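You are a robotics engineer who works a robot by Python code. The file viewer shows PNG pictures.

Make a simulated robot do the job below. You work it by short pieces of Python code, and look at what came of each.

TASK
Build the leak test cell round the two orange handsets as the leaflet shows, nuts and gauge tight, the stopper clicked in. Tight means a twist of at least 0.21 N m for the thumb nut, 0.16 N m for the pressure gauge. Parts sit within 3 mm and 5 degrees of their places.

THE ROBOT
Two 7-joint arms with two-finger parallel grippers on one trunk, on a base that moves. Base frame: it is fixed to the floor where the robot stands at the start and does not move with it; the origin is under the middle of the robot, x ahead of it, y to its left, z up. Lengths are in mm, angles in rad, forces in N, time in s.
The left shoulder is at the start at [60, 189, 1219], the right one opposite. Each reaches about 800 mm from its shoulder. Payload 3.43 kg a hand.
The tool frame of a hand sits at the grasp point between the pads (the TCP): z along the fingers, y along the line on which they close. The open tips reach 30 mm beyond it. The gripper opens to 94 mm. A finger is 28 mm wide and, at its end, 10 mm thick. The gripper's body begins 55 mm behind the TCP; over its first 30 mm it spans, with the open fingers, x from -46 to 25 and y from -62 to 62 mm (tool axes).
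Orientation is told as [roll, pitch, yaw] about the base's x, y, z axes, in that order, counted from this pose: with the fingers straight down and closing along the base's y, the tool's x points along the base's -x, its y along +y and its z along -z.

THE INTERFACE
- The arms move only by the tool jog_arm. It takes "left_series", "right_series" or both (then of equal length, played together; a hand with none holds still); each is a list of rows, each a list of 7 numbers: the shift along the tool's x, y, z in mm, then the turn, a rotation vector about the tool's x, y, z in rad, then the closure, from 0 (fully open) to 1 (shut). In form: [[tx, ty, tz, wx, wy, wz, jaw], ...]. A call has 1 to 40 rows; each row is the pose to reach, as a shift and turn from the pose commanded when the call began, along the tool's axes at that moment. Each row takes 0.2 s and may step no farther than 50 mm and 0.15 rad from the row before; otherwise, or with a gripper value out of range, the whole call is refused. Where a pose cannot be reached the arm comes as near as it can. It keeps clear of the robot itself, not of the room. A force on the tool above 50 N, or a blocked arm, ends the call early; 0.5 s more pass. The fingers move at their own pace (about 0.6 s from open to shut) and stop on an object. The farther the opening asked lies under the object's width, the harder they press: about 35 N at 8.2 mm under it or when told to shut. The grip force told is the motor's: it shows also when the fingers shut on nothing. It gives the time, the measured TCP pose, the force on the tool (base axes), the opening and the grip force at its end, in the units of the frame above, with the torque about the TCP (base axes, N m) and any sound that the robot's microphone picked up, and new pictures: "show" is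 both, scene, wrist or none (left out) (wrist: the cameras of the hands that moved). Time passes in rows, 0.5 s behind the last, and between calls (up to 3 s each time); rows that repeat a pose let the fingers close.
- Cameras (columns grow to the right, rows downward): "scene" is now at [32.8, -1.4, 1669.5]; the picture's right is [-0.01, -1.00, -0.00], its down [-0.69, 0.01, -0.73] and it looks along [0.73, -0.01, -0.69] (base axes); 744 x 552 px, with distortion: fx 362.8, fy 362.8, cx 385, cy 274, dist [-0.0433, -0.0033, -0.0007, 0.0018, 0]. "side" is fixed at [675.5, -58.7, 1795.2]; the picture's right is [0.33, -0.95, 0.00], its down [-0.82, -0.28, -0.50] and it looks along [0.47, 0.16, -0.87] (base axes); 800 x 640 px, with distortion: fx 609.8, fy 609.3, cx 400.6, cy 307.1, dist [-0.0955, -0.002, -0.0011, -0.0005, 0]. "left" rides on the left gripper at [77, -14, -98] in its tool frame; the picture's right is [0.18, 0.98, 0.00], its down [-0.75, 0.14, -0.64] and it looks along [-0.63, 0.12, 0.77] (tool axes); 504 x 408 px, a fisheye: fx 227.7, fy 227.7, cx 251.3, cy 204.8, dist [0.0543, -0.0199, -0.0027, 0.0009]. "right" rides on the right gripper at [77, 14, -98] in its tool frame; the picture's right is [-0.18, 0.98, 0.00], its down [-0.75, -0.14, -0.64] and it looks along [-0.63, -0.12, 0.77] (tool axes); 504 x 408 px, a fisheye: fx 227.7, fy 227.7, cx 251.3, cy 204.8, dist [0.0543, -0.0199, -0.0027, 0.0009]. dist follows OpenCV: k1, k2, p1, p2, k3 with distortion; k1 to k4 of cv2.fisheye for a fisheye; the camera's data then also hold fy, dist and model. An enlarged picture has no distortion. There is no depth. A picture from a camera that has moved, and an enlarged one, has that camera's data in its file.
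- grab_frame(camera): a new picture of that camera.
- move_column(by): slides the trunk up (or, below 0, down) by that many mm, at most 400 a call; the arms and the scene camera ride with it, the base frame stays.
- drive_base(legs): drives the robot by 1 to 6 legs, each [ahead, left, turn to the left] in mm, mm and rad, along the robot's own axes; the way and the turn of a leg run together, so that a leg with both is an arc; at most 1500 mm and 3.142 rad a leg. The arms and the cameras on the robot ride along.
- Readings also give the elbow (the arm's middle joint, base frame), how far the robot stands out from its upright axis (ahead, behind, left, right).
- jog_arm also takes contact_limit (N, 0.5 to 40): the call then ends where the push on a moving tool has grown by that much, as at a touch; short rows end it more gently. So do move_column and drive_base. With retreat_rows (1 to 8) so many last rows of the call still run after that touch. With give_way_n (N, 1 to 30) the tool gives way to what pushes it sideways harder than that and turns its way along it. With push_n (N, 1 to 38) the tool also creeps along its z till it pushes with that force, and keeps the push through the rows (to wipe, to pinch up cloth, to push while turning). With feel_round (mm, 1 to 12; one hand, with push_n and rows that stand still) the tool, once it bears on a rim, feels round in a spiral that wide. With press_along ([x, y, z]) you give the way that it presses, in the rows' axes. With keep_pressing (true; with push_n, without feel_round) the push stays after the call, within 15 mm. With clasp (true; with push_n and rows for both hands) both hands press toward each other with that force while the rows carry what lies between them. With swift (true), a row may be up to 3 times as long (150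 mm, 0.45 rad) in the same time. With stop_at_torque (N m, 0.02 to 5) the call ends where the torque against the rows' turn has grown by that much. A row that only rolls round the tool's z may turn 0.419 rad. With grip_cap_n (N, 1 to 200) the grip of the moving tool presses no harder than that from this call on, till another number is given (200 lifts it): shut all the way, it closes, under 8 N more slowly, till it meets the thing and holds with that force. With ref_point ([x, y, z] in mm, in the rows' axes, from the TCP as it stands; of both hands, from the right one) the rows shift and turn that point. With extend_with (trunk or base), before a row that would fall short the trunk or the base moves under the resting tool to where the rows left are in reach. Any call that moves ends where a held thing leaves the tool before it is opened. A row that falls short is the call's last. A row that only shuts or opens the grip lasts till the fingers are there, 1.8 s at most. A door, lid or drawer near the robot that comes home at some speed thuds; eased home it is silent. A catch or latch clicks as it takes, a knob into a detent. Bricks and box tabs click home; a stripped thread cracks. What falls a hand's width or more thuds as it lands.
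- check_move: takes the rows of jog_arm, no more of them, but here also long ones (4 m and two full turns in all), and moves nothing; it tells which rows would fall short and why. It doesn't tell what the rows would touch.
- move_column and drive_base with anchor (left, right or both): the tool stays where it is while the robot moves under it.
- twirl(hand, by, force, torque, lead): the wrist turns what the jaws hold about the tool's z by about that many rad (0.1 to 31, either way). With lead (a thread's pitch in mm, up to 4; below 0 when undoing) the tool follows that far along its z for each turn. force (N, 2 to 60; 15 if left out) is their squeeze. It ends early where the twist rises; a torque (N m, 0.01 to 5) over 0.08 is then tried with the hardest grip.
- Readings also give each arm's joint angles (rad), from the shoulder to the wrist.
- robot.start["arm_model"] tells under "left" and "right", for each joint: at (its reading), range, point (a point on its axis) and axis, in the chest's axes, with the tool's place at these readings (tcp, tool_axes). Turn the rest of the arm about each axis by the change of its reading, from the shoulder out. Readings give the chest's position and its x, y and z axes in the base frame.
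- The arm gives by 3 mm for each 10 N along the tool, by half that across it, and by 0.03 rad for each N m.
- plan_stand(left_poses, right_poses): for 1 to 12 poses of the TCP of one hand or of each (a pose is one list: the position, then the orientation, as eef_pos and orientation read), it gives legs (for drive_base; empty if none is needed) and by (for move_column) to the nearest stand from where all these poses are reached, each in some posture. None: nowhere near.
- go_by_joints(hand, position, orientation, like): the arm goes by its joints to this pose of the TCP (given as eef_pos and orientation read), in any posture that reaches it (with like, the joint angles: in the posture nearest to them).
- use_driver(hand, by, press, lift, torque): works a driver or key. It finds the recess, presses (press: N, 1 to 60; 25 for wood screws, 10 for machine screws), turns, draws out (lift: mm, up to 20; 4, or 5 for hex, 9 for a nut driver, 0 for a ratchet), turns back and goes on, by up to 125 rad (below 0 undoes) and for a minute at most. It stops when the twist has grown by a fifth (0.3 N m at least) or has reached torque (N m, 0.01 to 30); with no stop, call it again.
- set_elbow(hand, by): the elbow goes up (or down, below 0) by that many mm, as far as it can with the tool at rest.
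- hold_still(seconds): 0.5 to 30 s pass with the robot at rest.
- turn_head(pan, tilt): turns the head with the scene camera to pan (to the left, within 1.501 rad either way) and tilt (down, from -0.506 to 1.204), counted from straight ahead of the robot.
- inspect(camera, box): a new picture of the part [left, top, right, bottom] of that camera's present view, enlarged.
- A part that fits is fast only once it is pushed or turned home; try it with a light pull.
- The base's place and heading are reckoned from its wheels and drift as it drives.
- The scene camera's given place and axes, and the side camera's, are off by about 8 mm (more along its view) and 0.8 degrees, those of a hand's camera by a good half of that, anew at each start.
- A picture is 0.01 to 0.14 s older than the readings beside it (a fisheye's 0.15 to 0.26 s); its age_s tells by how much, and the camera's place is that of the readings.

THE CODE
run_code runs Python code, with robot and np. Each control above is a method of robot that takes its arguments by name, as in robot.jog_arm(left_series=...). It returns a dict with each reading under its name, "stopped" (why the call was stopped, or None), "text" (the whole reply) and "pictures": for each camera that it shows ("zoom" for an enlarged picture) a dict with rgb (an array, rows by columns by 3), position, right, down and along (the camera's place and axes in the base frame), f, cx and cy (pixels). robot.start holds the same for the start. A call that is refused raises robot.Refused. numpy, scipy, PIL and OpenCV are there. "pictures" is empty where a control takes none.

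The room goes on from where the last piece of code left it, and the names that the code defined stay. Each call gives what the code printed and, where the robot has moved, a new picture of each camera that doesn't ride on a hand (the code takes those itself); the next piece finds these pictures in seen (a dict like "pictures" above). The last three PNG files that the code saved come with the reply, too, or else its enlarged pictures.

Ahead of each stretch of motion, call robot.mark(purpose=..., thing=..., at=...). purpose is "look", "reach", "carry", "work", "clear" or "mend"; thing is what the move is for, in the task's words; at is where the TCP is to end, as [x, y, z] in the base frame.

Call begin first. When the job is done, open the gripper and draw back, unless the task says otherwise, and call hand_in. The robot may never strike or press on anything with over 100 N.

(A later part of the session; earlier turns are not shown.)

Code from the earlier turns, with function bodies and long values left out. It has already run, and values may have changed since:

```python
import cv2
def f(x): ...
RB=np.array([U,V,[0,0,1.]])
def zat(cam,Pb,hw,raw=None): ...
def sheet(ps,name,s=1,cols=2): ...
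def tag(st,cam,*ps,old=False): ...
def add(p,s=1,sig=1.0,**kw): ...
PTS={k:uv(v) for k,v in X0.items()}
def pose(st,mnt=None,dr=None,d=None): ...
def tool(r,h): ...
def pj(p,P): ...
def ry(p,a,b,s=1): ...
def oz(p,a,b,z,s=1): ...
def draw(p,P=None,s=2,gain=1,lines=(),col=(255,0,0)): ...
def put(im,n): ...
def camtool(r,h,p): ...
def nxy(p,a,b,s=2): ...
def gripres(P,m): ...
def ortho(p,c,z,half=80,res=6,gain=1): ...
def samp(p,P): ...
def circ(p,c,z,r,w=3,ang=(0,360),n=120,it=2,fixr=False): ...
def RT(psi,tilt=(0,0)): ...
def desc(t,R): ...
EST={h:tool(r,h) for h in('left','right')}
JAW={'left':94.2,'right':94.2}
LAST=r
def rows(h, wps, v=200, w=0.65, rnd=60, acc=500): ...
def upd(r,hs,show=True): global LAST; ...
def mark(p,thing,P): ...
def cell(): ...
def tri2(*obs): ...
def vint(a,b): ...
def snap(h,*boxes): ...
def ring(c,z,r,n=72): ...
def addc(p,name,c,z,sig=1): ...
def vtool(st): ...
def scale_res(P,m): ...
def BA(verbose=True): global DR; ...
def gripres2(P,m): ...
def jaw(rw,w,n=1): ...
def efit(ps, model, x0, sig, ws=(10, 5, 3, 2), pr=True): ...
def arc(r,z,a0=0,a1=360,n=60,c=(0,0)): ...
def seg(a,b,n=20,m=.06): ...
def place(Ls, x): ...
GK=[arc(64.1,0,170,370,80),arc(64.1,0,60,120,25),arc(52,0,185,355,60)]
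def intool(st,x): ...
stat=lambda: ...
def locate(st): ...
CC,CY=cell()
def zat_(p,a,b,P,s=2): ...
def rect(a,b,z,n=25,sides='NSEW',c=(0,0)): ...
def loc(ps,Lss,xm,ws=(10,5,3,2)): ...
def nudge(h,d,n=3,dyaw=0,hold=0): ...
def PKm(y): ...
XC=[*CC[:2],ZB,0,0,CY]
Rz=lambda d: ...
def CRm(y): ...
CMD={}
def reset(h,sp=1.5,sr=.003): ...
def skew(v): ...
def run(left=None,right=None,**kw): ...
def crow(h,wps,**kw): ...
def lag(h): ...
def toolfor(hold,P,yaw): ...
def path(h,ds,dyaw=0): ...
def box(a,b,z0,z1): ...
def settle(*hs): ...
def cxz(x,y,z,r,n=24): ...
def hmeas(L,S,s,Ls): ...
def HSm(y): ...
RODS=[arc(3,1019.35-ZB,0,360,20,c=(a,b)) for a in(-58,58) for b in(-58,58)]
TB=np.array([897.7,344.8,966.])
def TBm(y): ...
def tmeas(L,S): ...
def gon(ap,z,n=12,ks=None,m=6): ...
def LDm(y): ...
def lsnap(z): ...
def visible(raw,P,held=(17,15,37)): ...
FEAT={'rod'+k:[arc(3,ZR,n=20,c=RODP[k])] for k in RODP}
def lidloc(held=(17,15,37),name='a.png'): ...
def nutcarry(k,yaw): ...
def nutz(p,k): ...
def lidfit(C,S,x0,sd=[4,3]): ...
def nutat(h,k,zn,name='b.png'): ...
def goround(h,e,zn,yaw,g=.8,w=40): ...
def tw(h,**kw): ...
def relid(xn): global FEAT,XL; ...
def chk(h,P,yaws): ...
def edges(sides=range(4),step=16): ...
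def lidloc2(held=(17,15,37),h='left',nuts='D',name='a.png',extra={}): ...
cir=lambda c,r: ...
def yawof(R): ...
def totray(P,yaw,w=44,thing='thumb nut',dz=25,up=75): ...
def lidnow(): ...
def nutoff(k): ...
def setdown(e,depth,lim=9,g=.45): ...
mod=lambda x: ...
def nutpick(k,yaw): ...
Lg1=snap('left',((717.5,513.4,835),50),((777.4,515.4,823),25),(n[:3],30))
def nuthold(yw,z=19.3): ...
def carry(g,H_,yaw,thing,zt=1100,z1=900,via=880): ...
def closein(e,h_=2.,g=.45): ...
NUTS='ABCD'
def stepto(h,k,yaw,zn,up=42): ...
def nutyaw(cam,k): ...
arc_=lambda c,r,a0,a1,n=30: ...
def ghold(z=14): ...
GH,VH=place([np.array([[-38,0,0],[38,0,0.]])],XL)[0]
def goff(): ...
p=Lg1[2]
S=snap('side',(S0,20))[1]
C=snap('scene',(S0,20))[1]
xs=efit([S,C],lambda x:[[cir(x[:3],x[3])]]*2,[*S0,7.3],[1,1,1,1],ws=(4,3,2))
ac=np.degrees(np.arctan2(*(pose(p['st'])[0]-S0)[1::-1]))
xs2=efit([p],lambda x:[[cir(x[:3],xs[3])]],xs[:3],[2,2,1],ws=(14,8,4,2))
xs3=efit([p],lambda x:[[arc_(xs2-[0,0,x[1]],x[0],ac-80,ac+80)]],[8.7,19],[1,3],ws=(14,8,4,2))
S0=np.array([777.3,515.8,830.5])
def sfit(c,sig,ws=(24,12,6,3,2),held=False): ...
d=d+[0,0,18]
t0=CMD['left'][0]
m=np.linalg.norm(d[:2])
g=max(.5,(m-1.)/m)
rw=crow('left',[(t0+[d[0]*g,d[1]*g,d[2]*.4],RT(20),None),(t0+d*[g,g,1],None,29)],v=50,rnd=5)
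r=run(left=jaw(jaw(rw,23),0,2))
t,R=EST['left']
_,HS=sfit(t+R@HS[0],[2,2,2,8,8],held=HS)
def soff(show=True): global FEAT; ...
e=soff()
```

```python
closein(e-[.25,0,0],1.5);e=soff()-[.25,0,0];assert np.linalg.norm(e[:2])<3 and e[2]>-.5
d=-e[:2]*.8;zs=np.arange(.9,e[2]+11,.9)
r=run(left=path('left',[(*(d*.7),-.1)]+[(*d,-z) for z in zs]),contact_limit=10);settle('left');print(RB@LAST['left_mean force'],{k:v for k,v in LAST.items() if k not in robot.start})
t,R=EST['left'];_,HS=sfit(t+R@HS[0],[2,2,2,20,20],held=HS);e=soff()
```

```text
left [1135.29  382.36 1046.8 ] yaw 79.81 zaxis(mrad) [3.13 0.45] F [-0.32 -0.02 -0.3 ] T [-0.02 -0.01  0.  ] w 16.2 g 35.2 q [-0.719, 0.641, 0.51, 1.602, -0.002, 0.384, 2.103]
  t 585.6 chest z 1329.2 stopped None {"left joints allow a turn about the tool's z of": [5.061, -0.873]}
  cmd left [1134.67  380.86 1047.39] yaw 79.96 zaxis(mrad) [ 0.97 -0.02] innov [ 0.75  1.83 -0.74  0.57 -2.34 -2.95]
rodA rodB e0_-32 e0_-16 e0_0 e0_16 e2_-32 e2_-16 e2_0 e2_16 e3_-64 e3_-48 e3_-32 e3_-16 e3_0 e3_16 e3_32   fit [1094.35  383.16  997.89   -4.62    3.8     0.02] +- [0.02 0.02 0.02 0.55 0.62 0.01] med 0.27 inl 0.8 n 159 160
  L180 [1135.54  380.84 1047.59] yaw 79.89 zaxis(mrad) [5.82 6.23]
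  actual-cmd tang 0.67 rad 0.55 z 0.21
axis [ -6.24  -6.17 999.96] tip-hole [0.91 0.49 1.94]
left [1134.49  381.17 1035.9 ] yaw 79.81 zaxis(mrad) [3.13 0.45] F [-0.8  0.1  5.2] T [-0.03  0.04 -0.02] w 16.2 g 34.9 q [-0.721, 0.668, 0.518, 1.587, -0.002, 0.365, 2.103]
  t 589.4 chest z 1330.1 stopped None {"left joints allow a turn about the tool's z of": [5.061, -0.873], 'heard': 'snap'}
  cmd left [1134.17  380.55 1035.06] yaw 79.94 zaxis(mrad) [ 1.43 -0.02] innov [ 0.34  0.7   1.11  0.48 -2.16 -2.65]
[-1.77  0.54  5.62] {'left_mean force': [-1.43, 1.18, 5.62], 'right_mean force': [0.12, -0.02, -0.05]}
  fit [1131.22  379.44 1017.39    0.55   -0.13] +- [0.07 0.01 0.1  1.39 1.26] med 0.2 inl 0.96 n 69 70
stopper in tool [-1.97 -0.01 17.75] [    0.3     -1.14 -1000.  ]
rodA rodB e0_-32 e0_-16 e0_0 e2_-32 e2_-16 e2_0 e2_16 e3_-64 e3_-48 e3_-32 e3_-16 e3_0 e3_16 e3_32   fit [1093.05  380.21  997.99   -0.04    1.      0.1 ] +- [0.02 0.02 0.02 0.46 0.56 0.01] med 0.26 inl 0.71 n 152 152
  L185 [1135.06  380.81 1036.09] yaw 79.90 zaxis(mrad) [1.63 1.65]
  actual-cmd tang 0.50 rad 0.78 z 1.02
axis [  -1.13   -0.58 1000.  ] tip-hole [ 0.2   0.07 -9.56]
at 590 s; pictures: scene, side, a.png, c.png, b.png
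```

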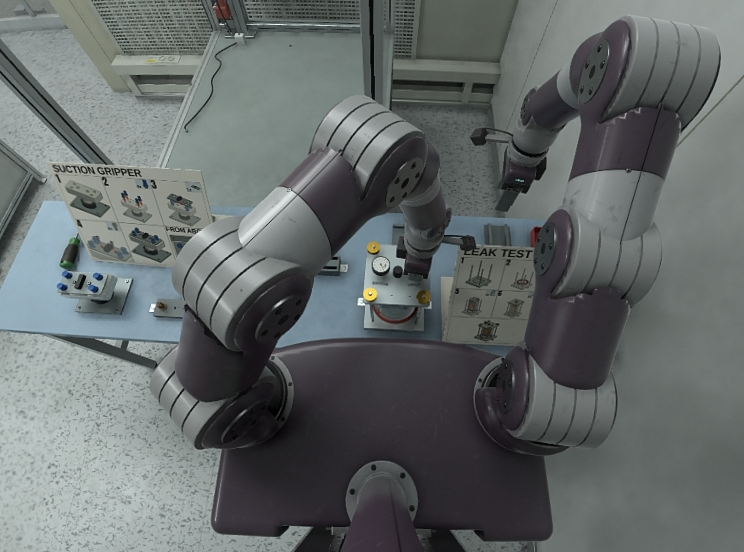

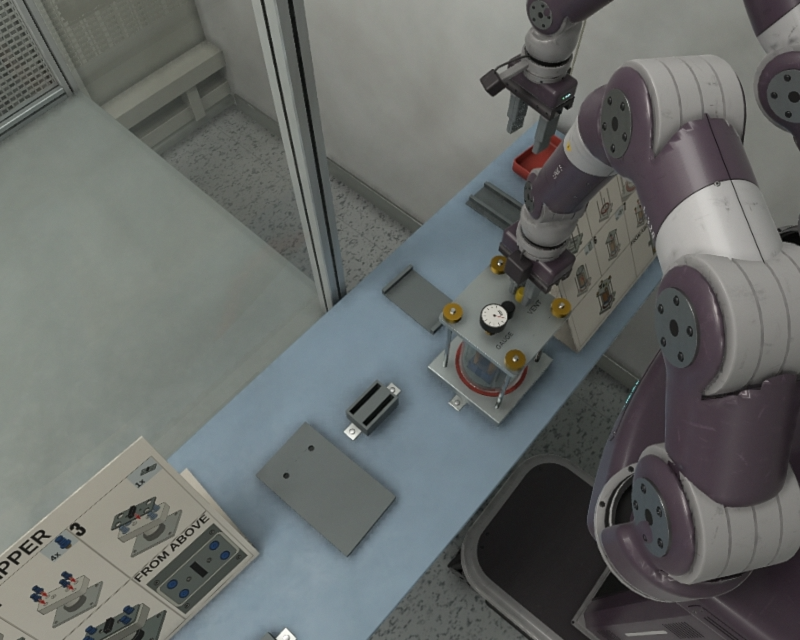

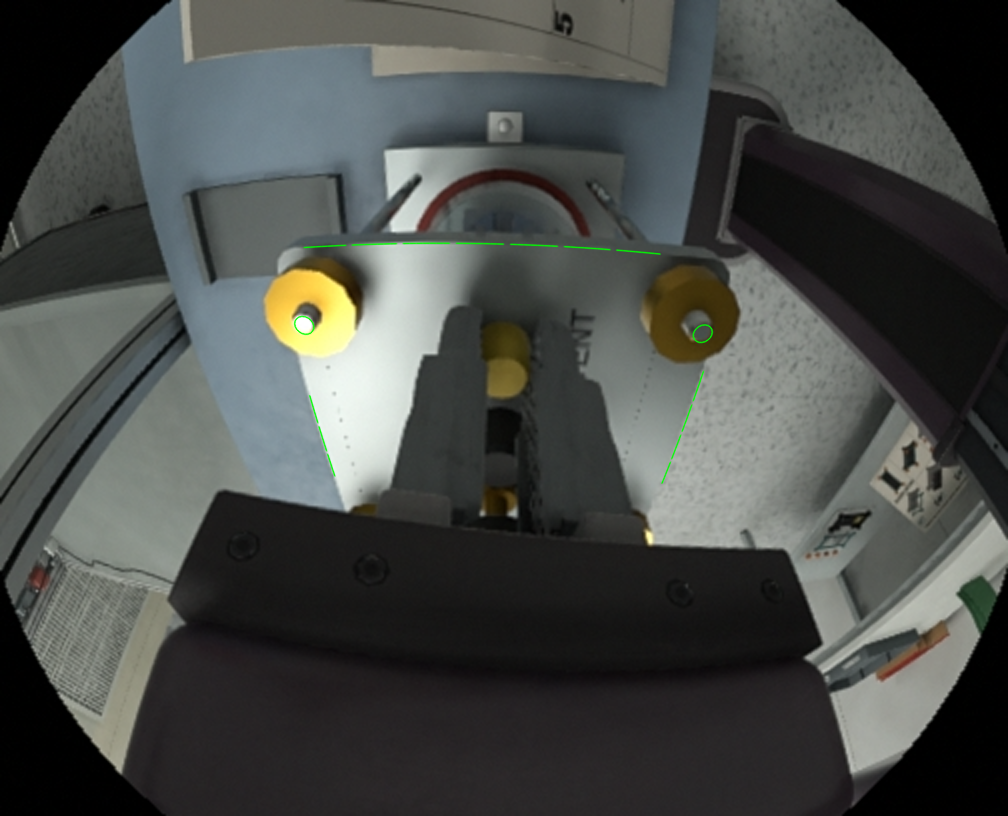

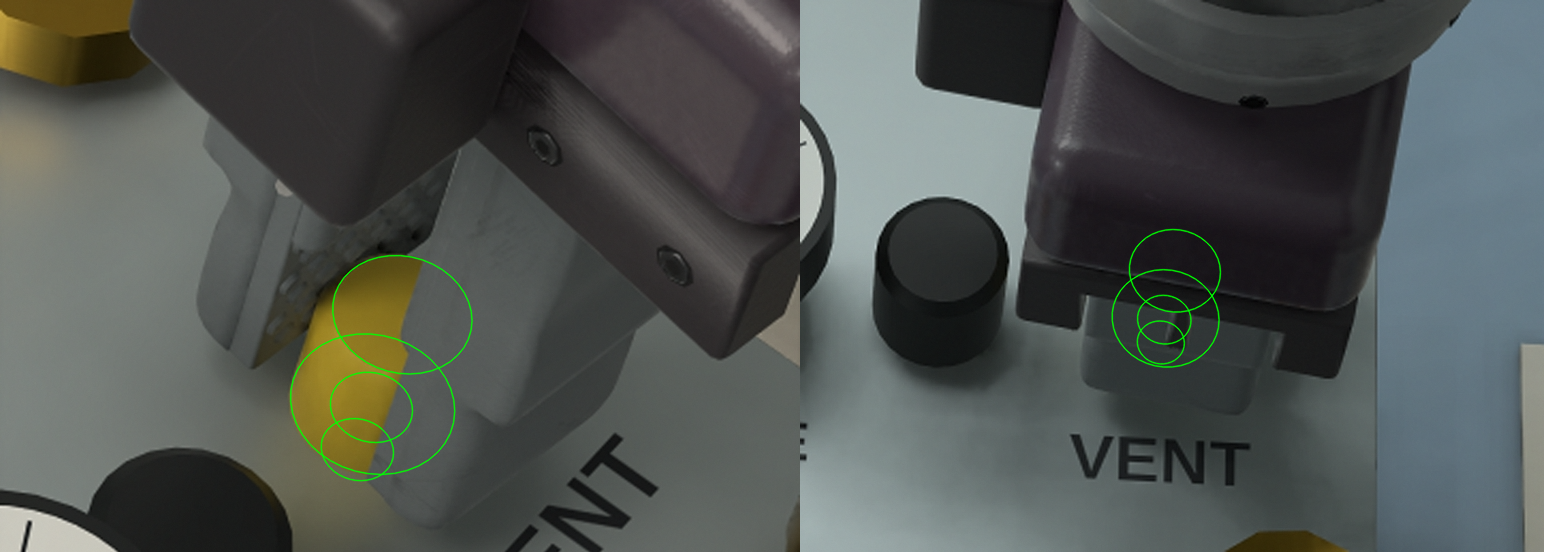

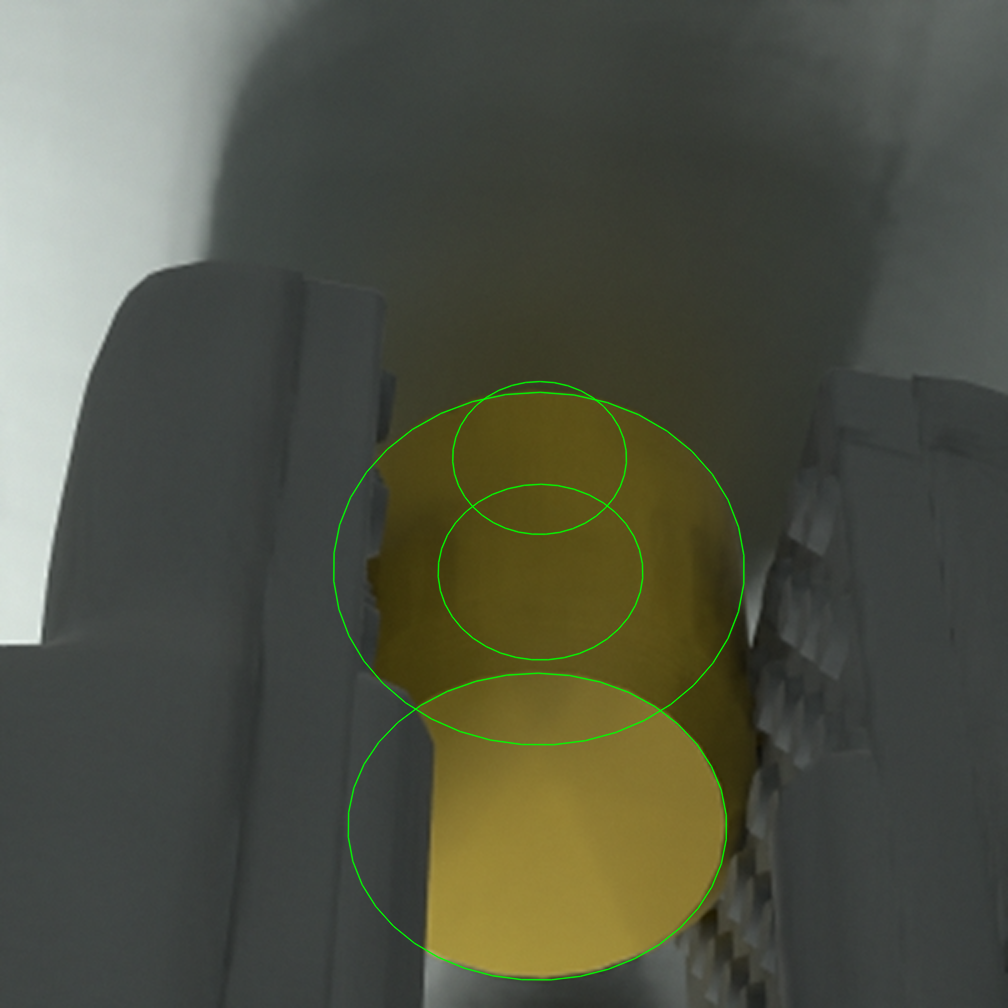

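```python
mark('work','stopper',CMD['left'][0]+[0,0,2])
r=run(left=path('left',[(0,0,.8),(0,0,1.6),(0,0,2.2)]));print(r['text'][:330])
e=soff()
```

```text
left [1134.53  381.07 1035.9 ] yaw 79.81 zaxis(mrad) [1.52 2.78] F [-0.5   3.04 -5.5 ] T [ 0.07  0.01 -0.03] w 16.1 g 34.9 q [-0.721, 0.665, 0.52, 1.592, -0.005, 0.36, 2.108]
  t 590.6 chest z 1329.8 stopped None {"left joints allow a turn about the tool's z of": [5.061, -0.873]}
  cmd left [1134.22  380.59 1037.  ] yaw 79.92 zaxis(mrad) [1.3  0.42] innov [ 0.36  0.52 -1.36  2.8  -0.08 -2.31]
clock: 590.6
left_eef_pos: [1194.0, -82.1, 1035.9]
left_orientation: [-0.003, 0.001, 2.571]
left_wrist_force: [0.7, 3.0, -5.5]
left_ft_torque: [0.07, -0.02, -0.03]
left_grip_width: 16.1
left_grasp_force: 34.9
left_joint angles: [-0.721, 0.665, 0.52, 1.592, -0.005, 0.36, 2.108]
left_elbow: [1074.7, -144.5, 1484.6]
right_eef_pos: 
rodA rodB e0_-32 e0_-16 e0_0 e2_-32 e2_-16 e2_0 e2_16 e3_-64 e3_-48 e3_-32 e3_-16 e3_0 e3_16 e3_32   fit [1093.05  380.22  998.03    0.61    0.02    0.12] +- [0.02 0.02 0.02 0.42 0.55 0.01] med 0.32 inl 0.7 n 152 152
  L189 [1135.02  380.76 1036.06] yaw 79.87 zaxis(mrad) [1.33 1.94]
  actual-cmd tang 0.49 rad 0.65 z -0.94
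axis [  -0.83   -0.88 1000.  ] tip-hole [ 0.14  0.03 -9.59]
at 591 s; pictures: scene, side, a.png, c.png, b.png
```

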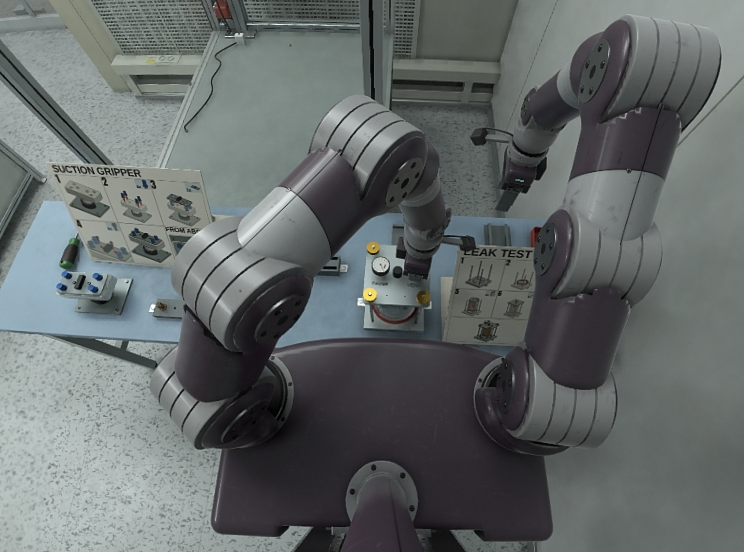

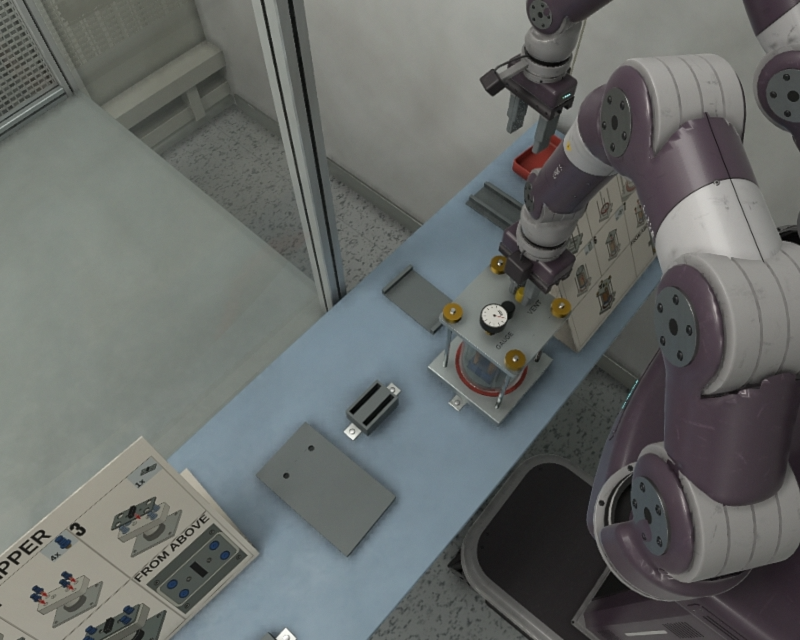

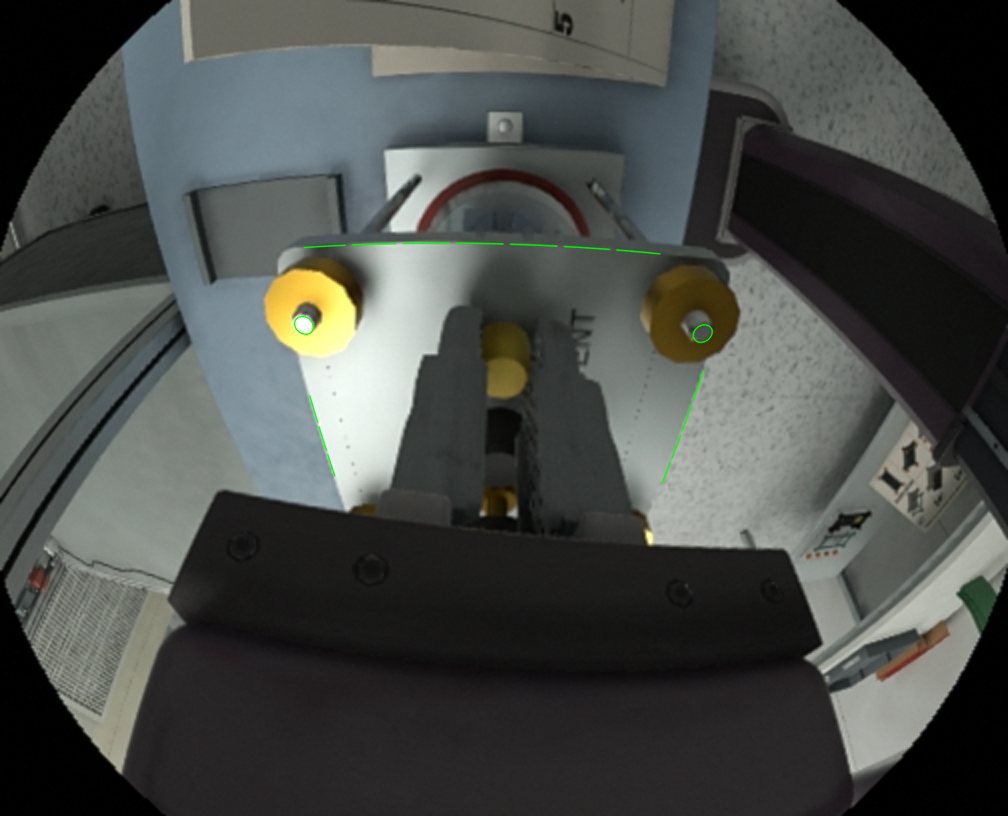

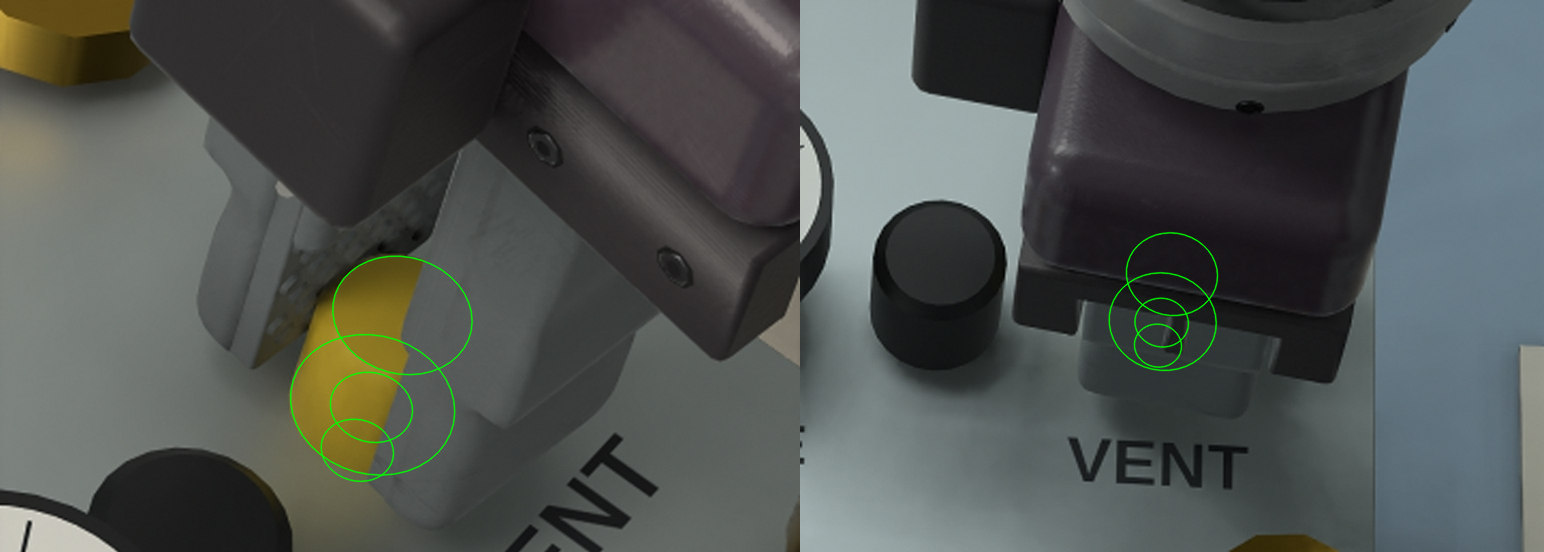

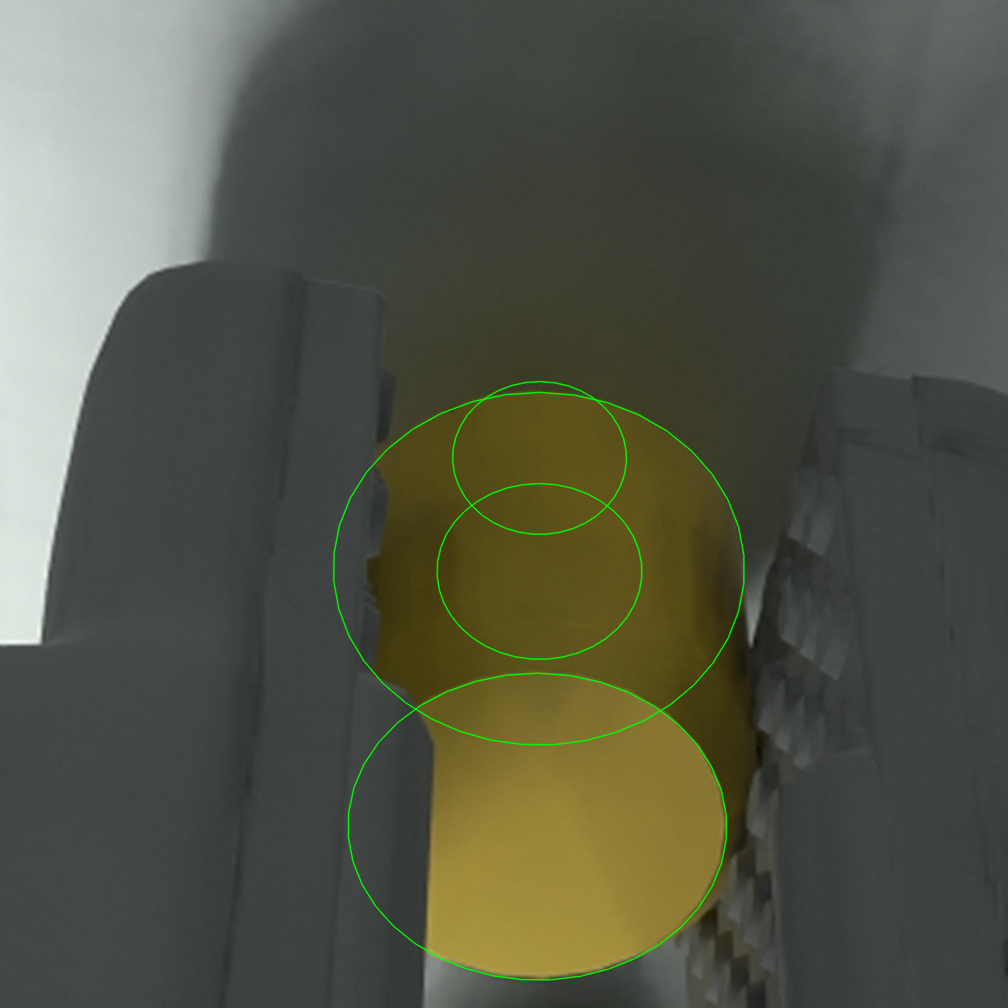

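```python
t0=CMD['left'][0];JAW['left']=32;P=(830,470,1130);mark('clear','stopper',P)
rw=crow('left',[(t0+[0,0,100],None,36),(P,RT(0),80)],v=200,rnd=35);j=1-32/94.2;rw=[[0,0,1,0,0,0,j]]*3+rw
c=robot.check_move(left_series=rw);assert 'every row' in c['text']
run(left=rw)
L=snap('left',((CC[0],CC[1],930),85));put(draw(L[1],gain=1.3),'a.png')
S=snap('side',[415,245,595,425]);C=snap('scene',((CC[0],CC[1],950),66))
put(np.hstack([cv2.resize(S[1]['rgb'],(875,700)),cv2.resize(C[1]['rgb'],(943,700))]),'b.png')
put(snap('side',[520,90,700,335])[1]['rgb'],'c.png')
```

```text
left [ 829.46  469.78 1129.3 ] yaw 0.11 zaxis(mrad) [1. 1.] F [ 0.11  0.26 -0.4 ] T [-0.01 -0.01  0.01] w 79.0 g 0.0 q [0.12, 0.438, 0.452, 1.689, 0.0, 0.559, -0.133]
  t 595.2 chest z 1329.9 stopped None {"left joints allow a turn about the tool's z of": [2.793, -3.142]}
  cmd left [ 829.89  469.91 1129.85] yaw 0.02 zaxis(mrad) [0.26 0.13] innov [-0.54 -0.22 -0.7   1.   -1.    1.9 ]
at 595 s; pictures: scene, side, a.png, b.png, c.png
```

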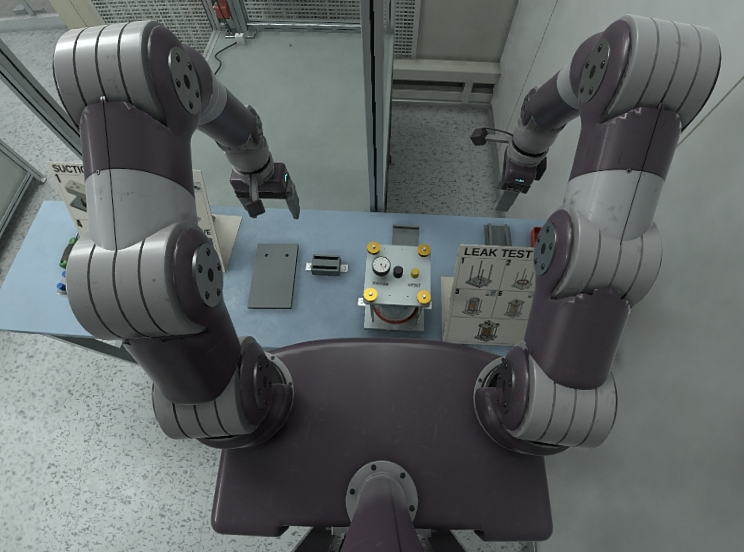

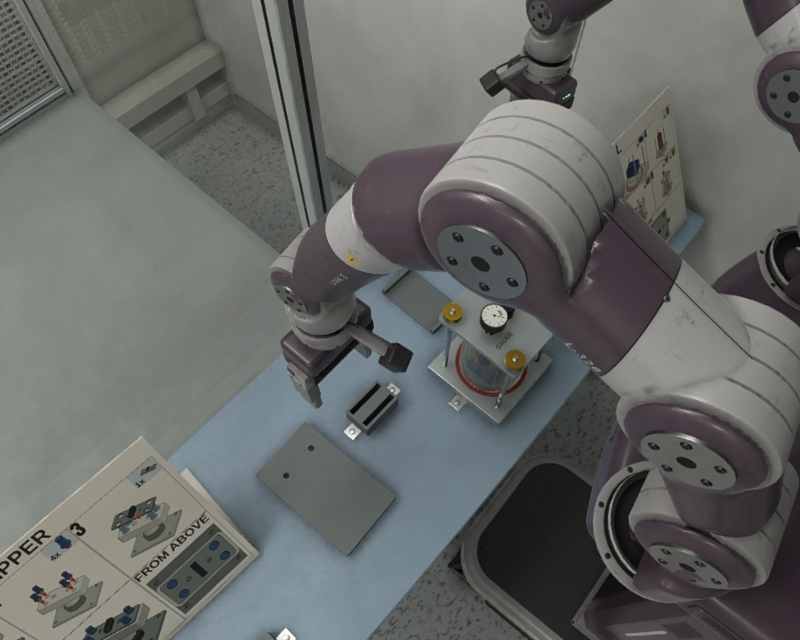

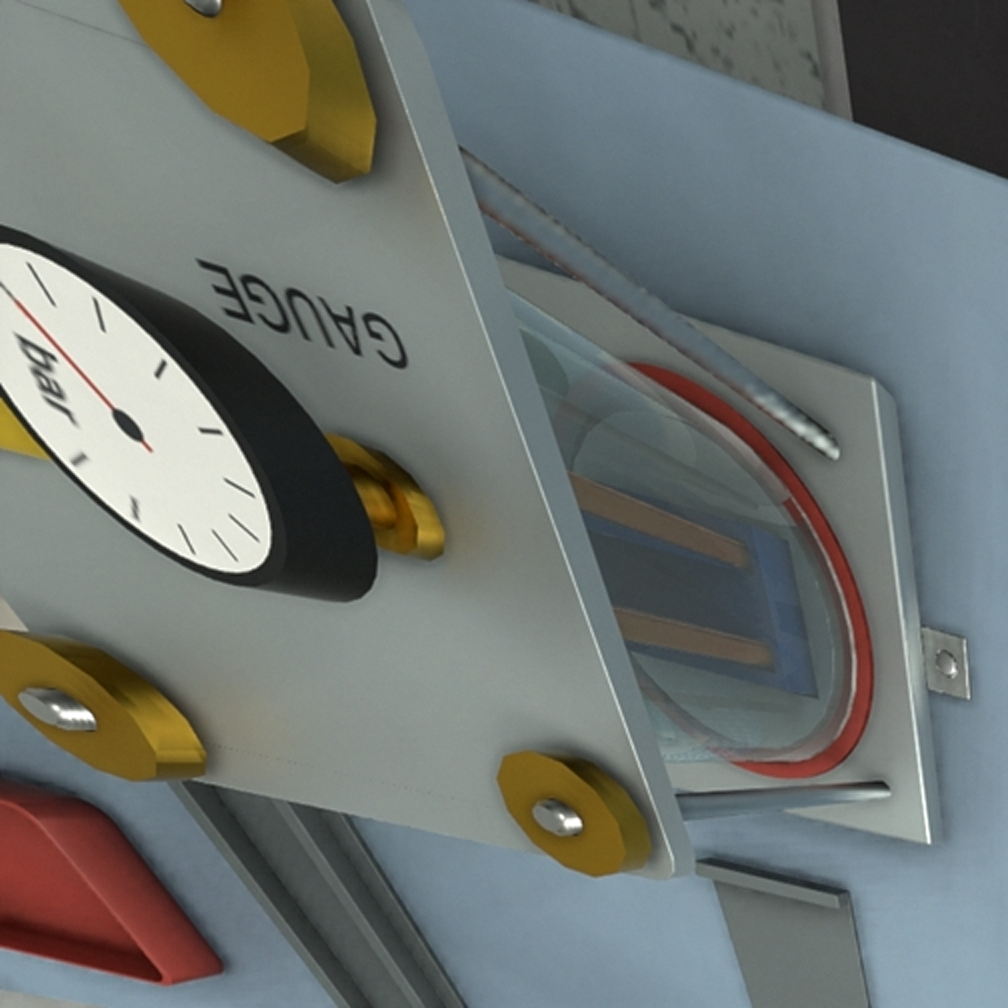

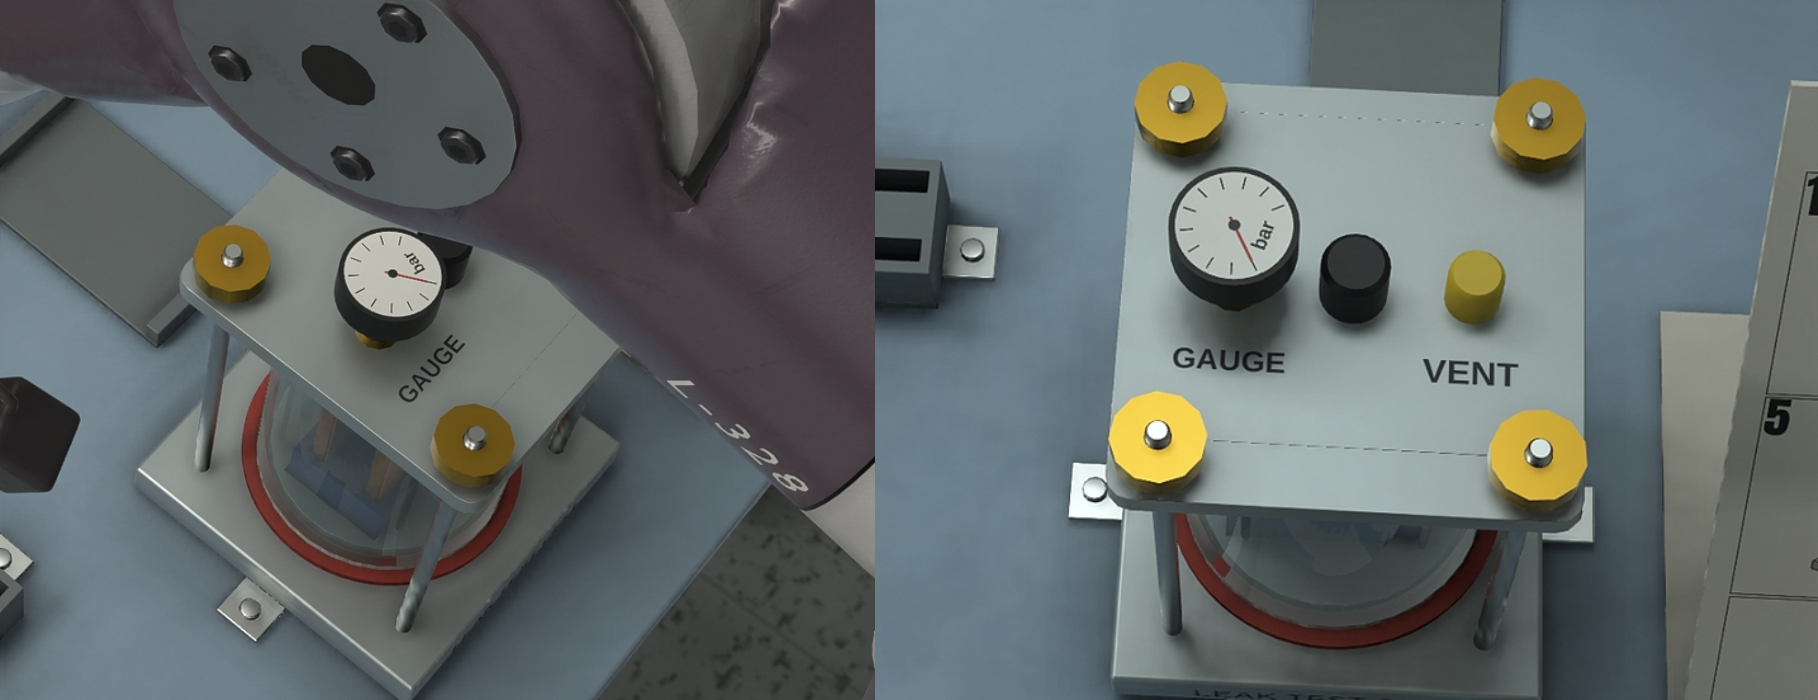

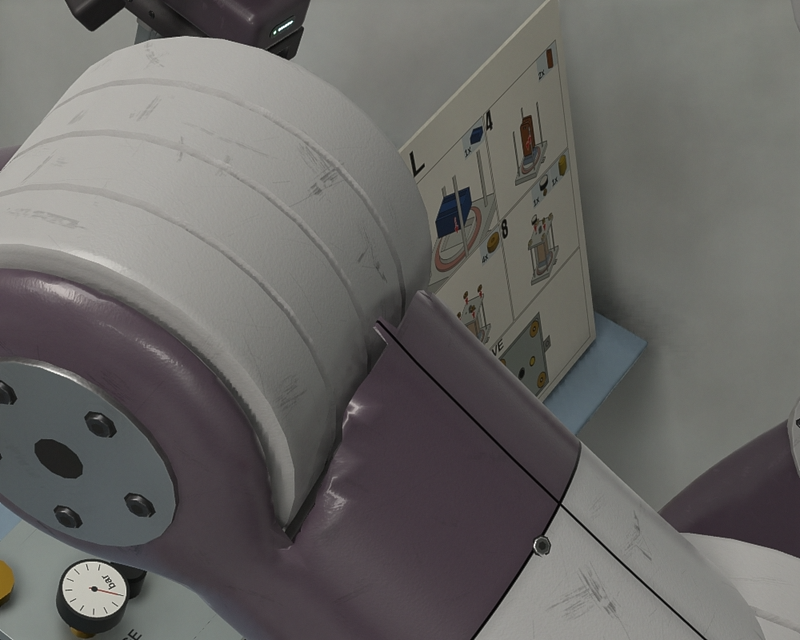

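```python
S=snap('side',[425,300,560,425])[1];C=snap('scene',((CC[0],CC[1],1000),62),((CC[0],CC[1]-40,840),40));loc([C[1]],[RODS],XC,ws=(12,6,3,2))
rg_=[np.linalg.norm(np.array(L_)[:,:2],axis=1).mean().round(1) for L_ in GK] if isinstance(GK,list) else GK;rt_=[np.linalg.norm(np.array(L_)[:,:2],axis=1).mean().round(1) for L_ in TBm] if isinstance(TBm,list) else TBm;print(rg_,rt_,XC,TB)
ls=[cir((*CC[:2],XC[2]),r_) for r_ in(55,60,65)]
put(np.hstack([draw(S,s=1,lines=ls)[:552],draw(C[2],s=1,lines=ls)]),'a.png')
xg=efit([C[1]],lambda x:[[cir(x,17.95)]],GH+[0,0,45],[2,2,.1],ws=(6,4,2));xs=efit([C[1]],lambda x:[[cir(x,7.5)]],VH+[0,0,19.2],[2,2,.1],ws=(3,2));print(xg-GH,xs-VH)
for k in 'ABCD': nutyaw('scene',k)
```

```text
fit [1094.54  382.01  832.32    2.05   -0.08   -0.96] +- [0.24 0.34 0.33 1.25 1.28 0.03] med 0.1 inl 1.0 n 80 80
[np.float64(64.1), np.float64(64.1), np.float64(52.0)] <function TBm at 0x7fc9f9dcf4c0> [np.float64(1094.6305366060428), np.float64(381.8891802985787), np.float64(831.8938941952836), 0, 0, np.float64(-0.9720051215166862)] [897.7 344.8 966. ]
  fit [1056.97  382.84 1043.91] +- [0.04 0.07 0.1 ] med 0.1 inl 1.0 n 40 40
  fit [1132.89  381.3  1018.11] +- [0.06 0.08 0.1 ] med 0.32 inl 0.57 n 40 40
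[-0.04 -0.09 45.01] [-0.09  0.16 19.21]
scene A [np.float64(-10.4), np.float64(-10.2), np.float64(-10.4)]
scene B [np.float64(-3.4), np.float64(3.3), np.float64(3.3)]
scene C [np.float64(-10.3), np.float64(-10.3), np.float64(-10.5)]
scene D [np.float64(-10.5), np.float64(-10.3), np.float64(-10.5)]
at 595 s; pictures: a.png
```

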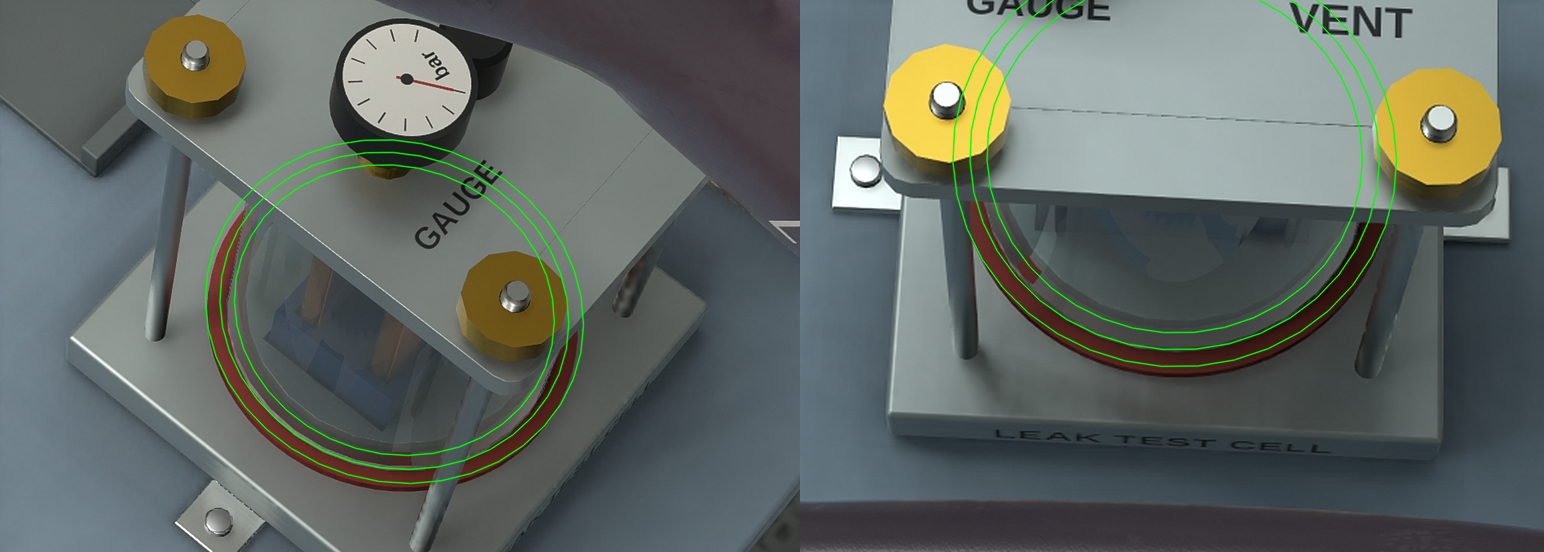

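Request:
hand_in()

```text
Handed in.
```

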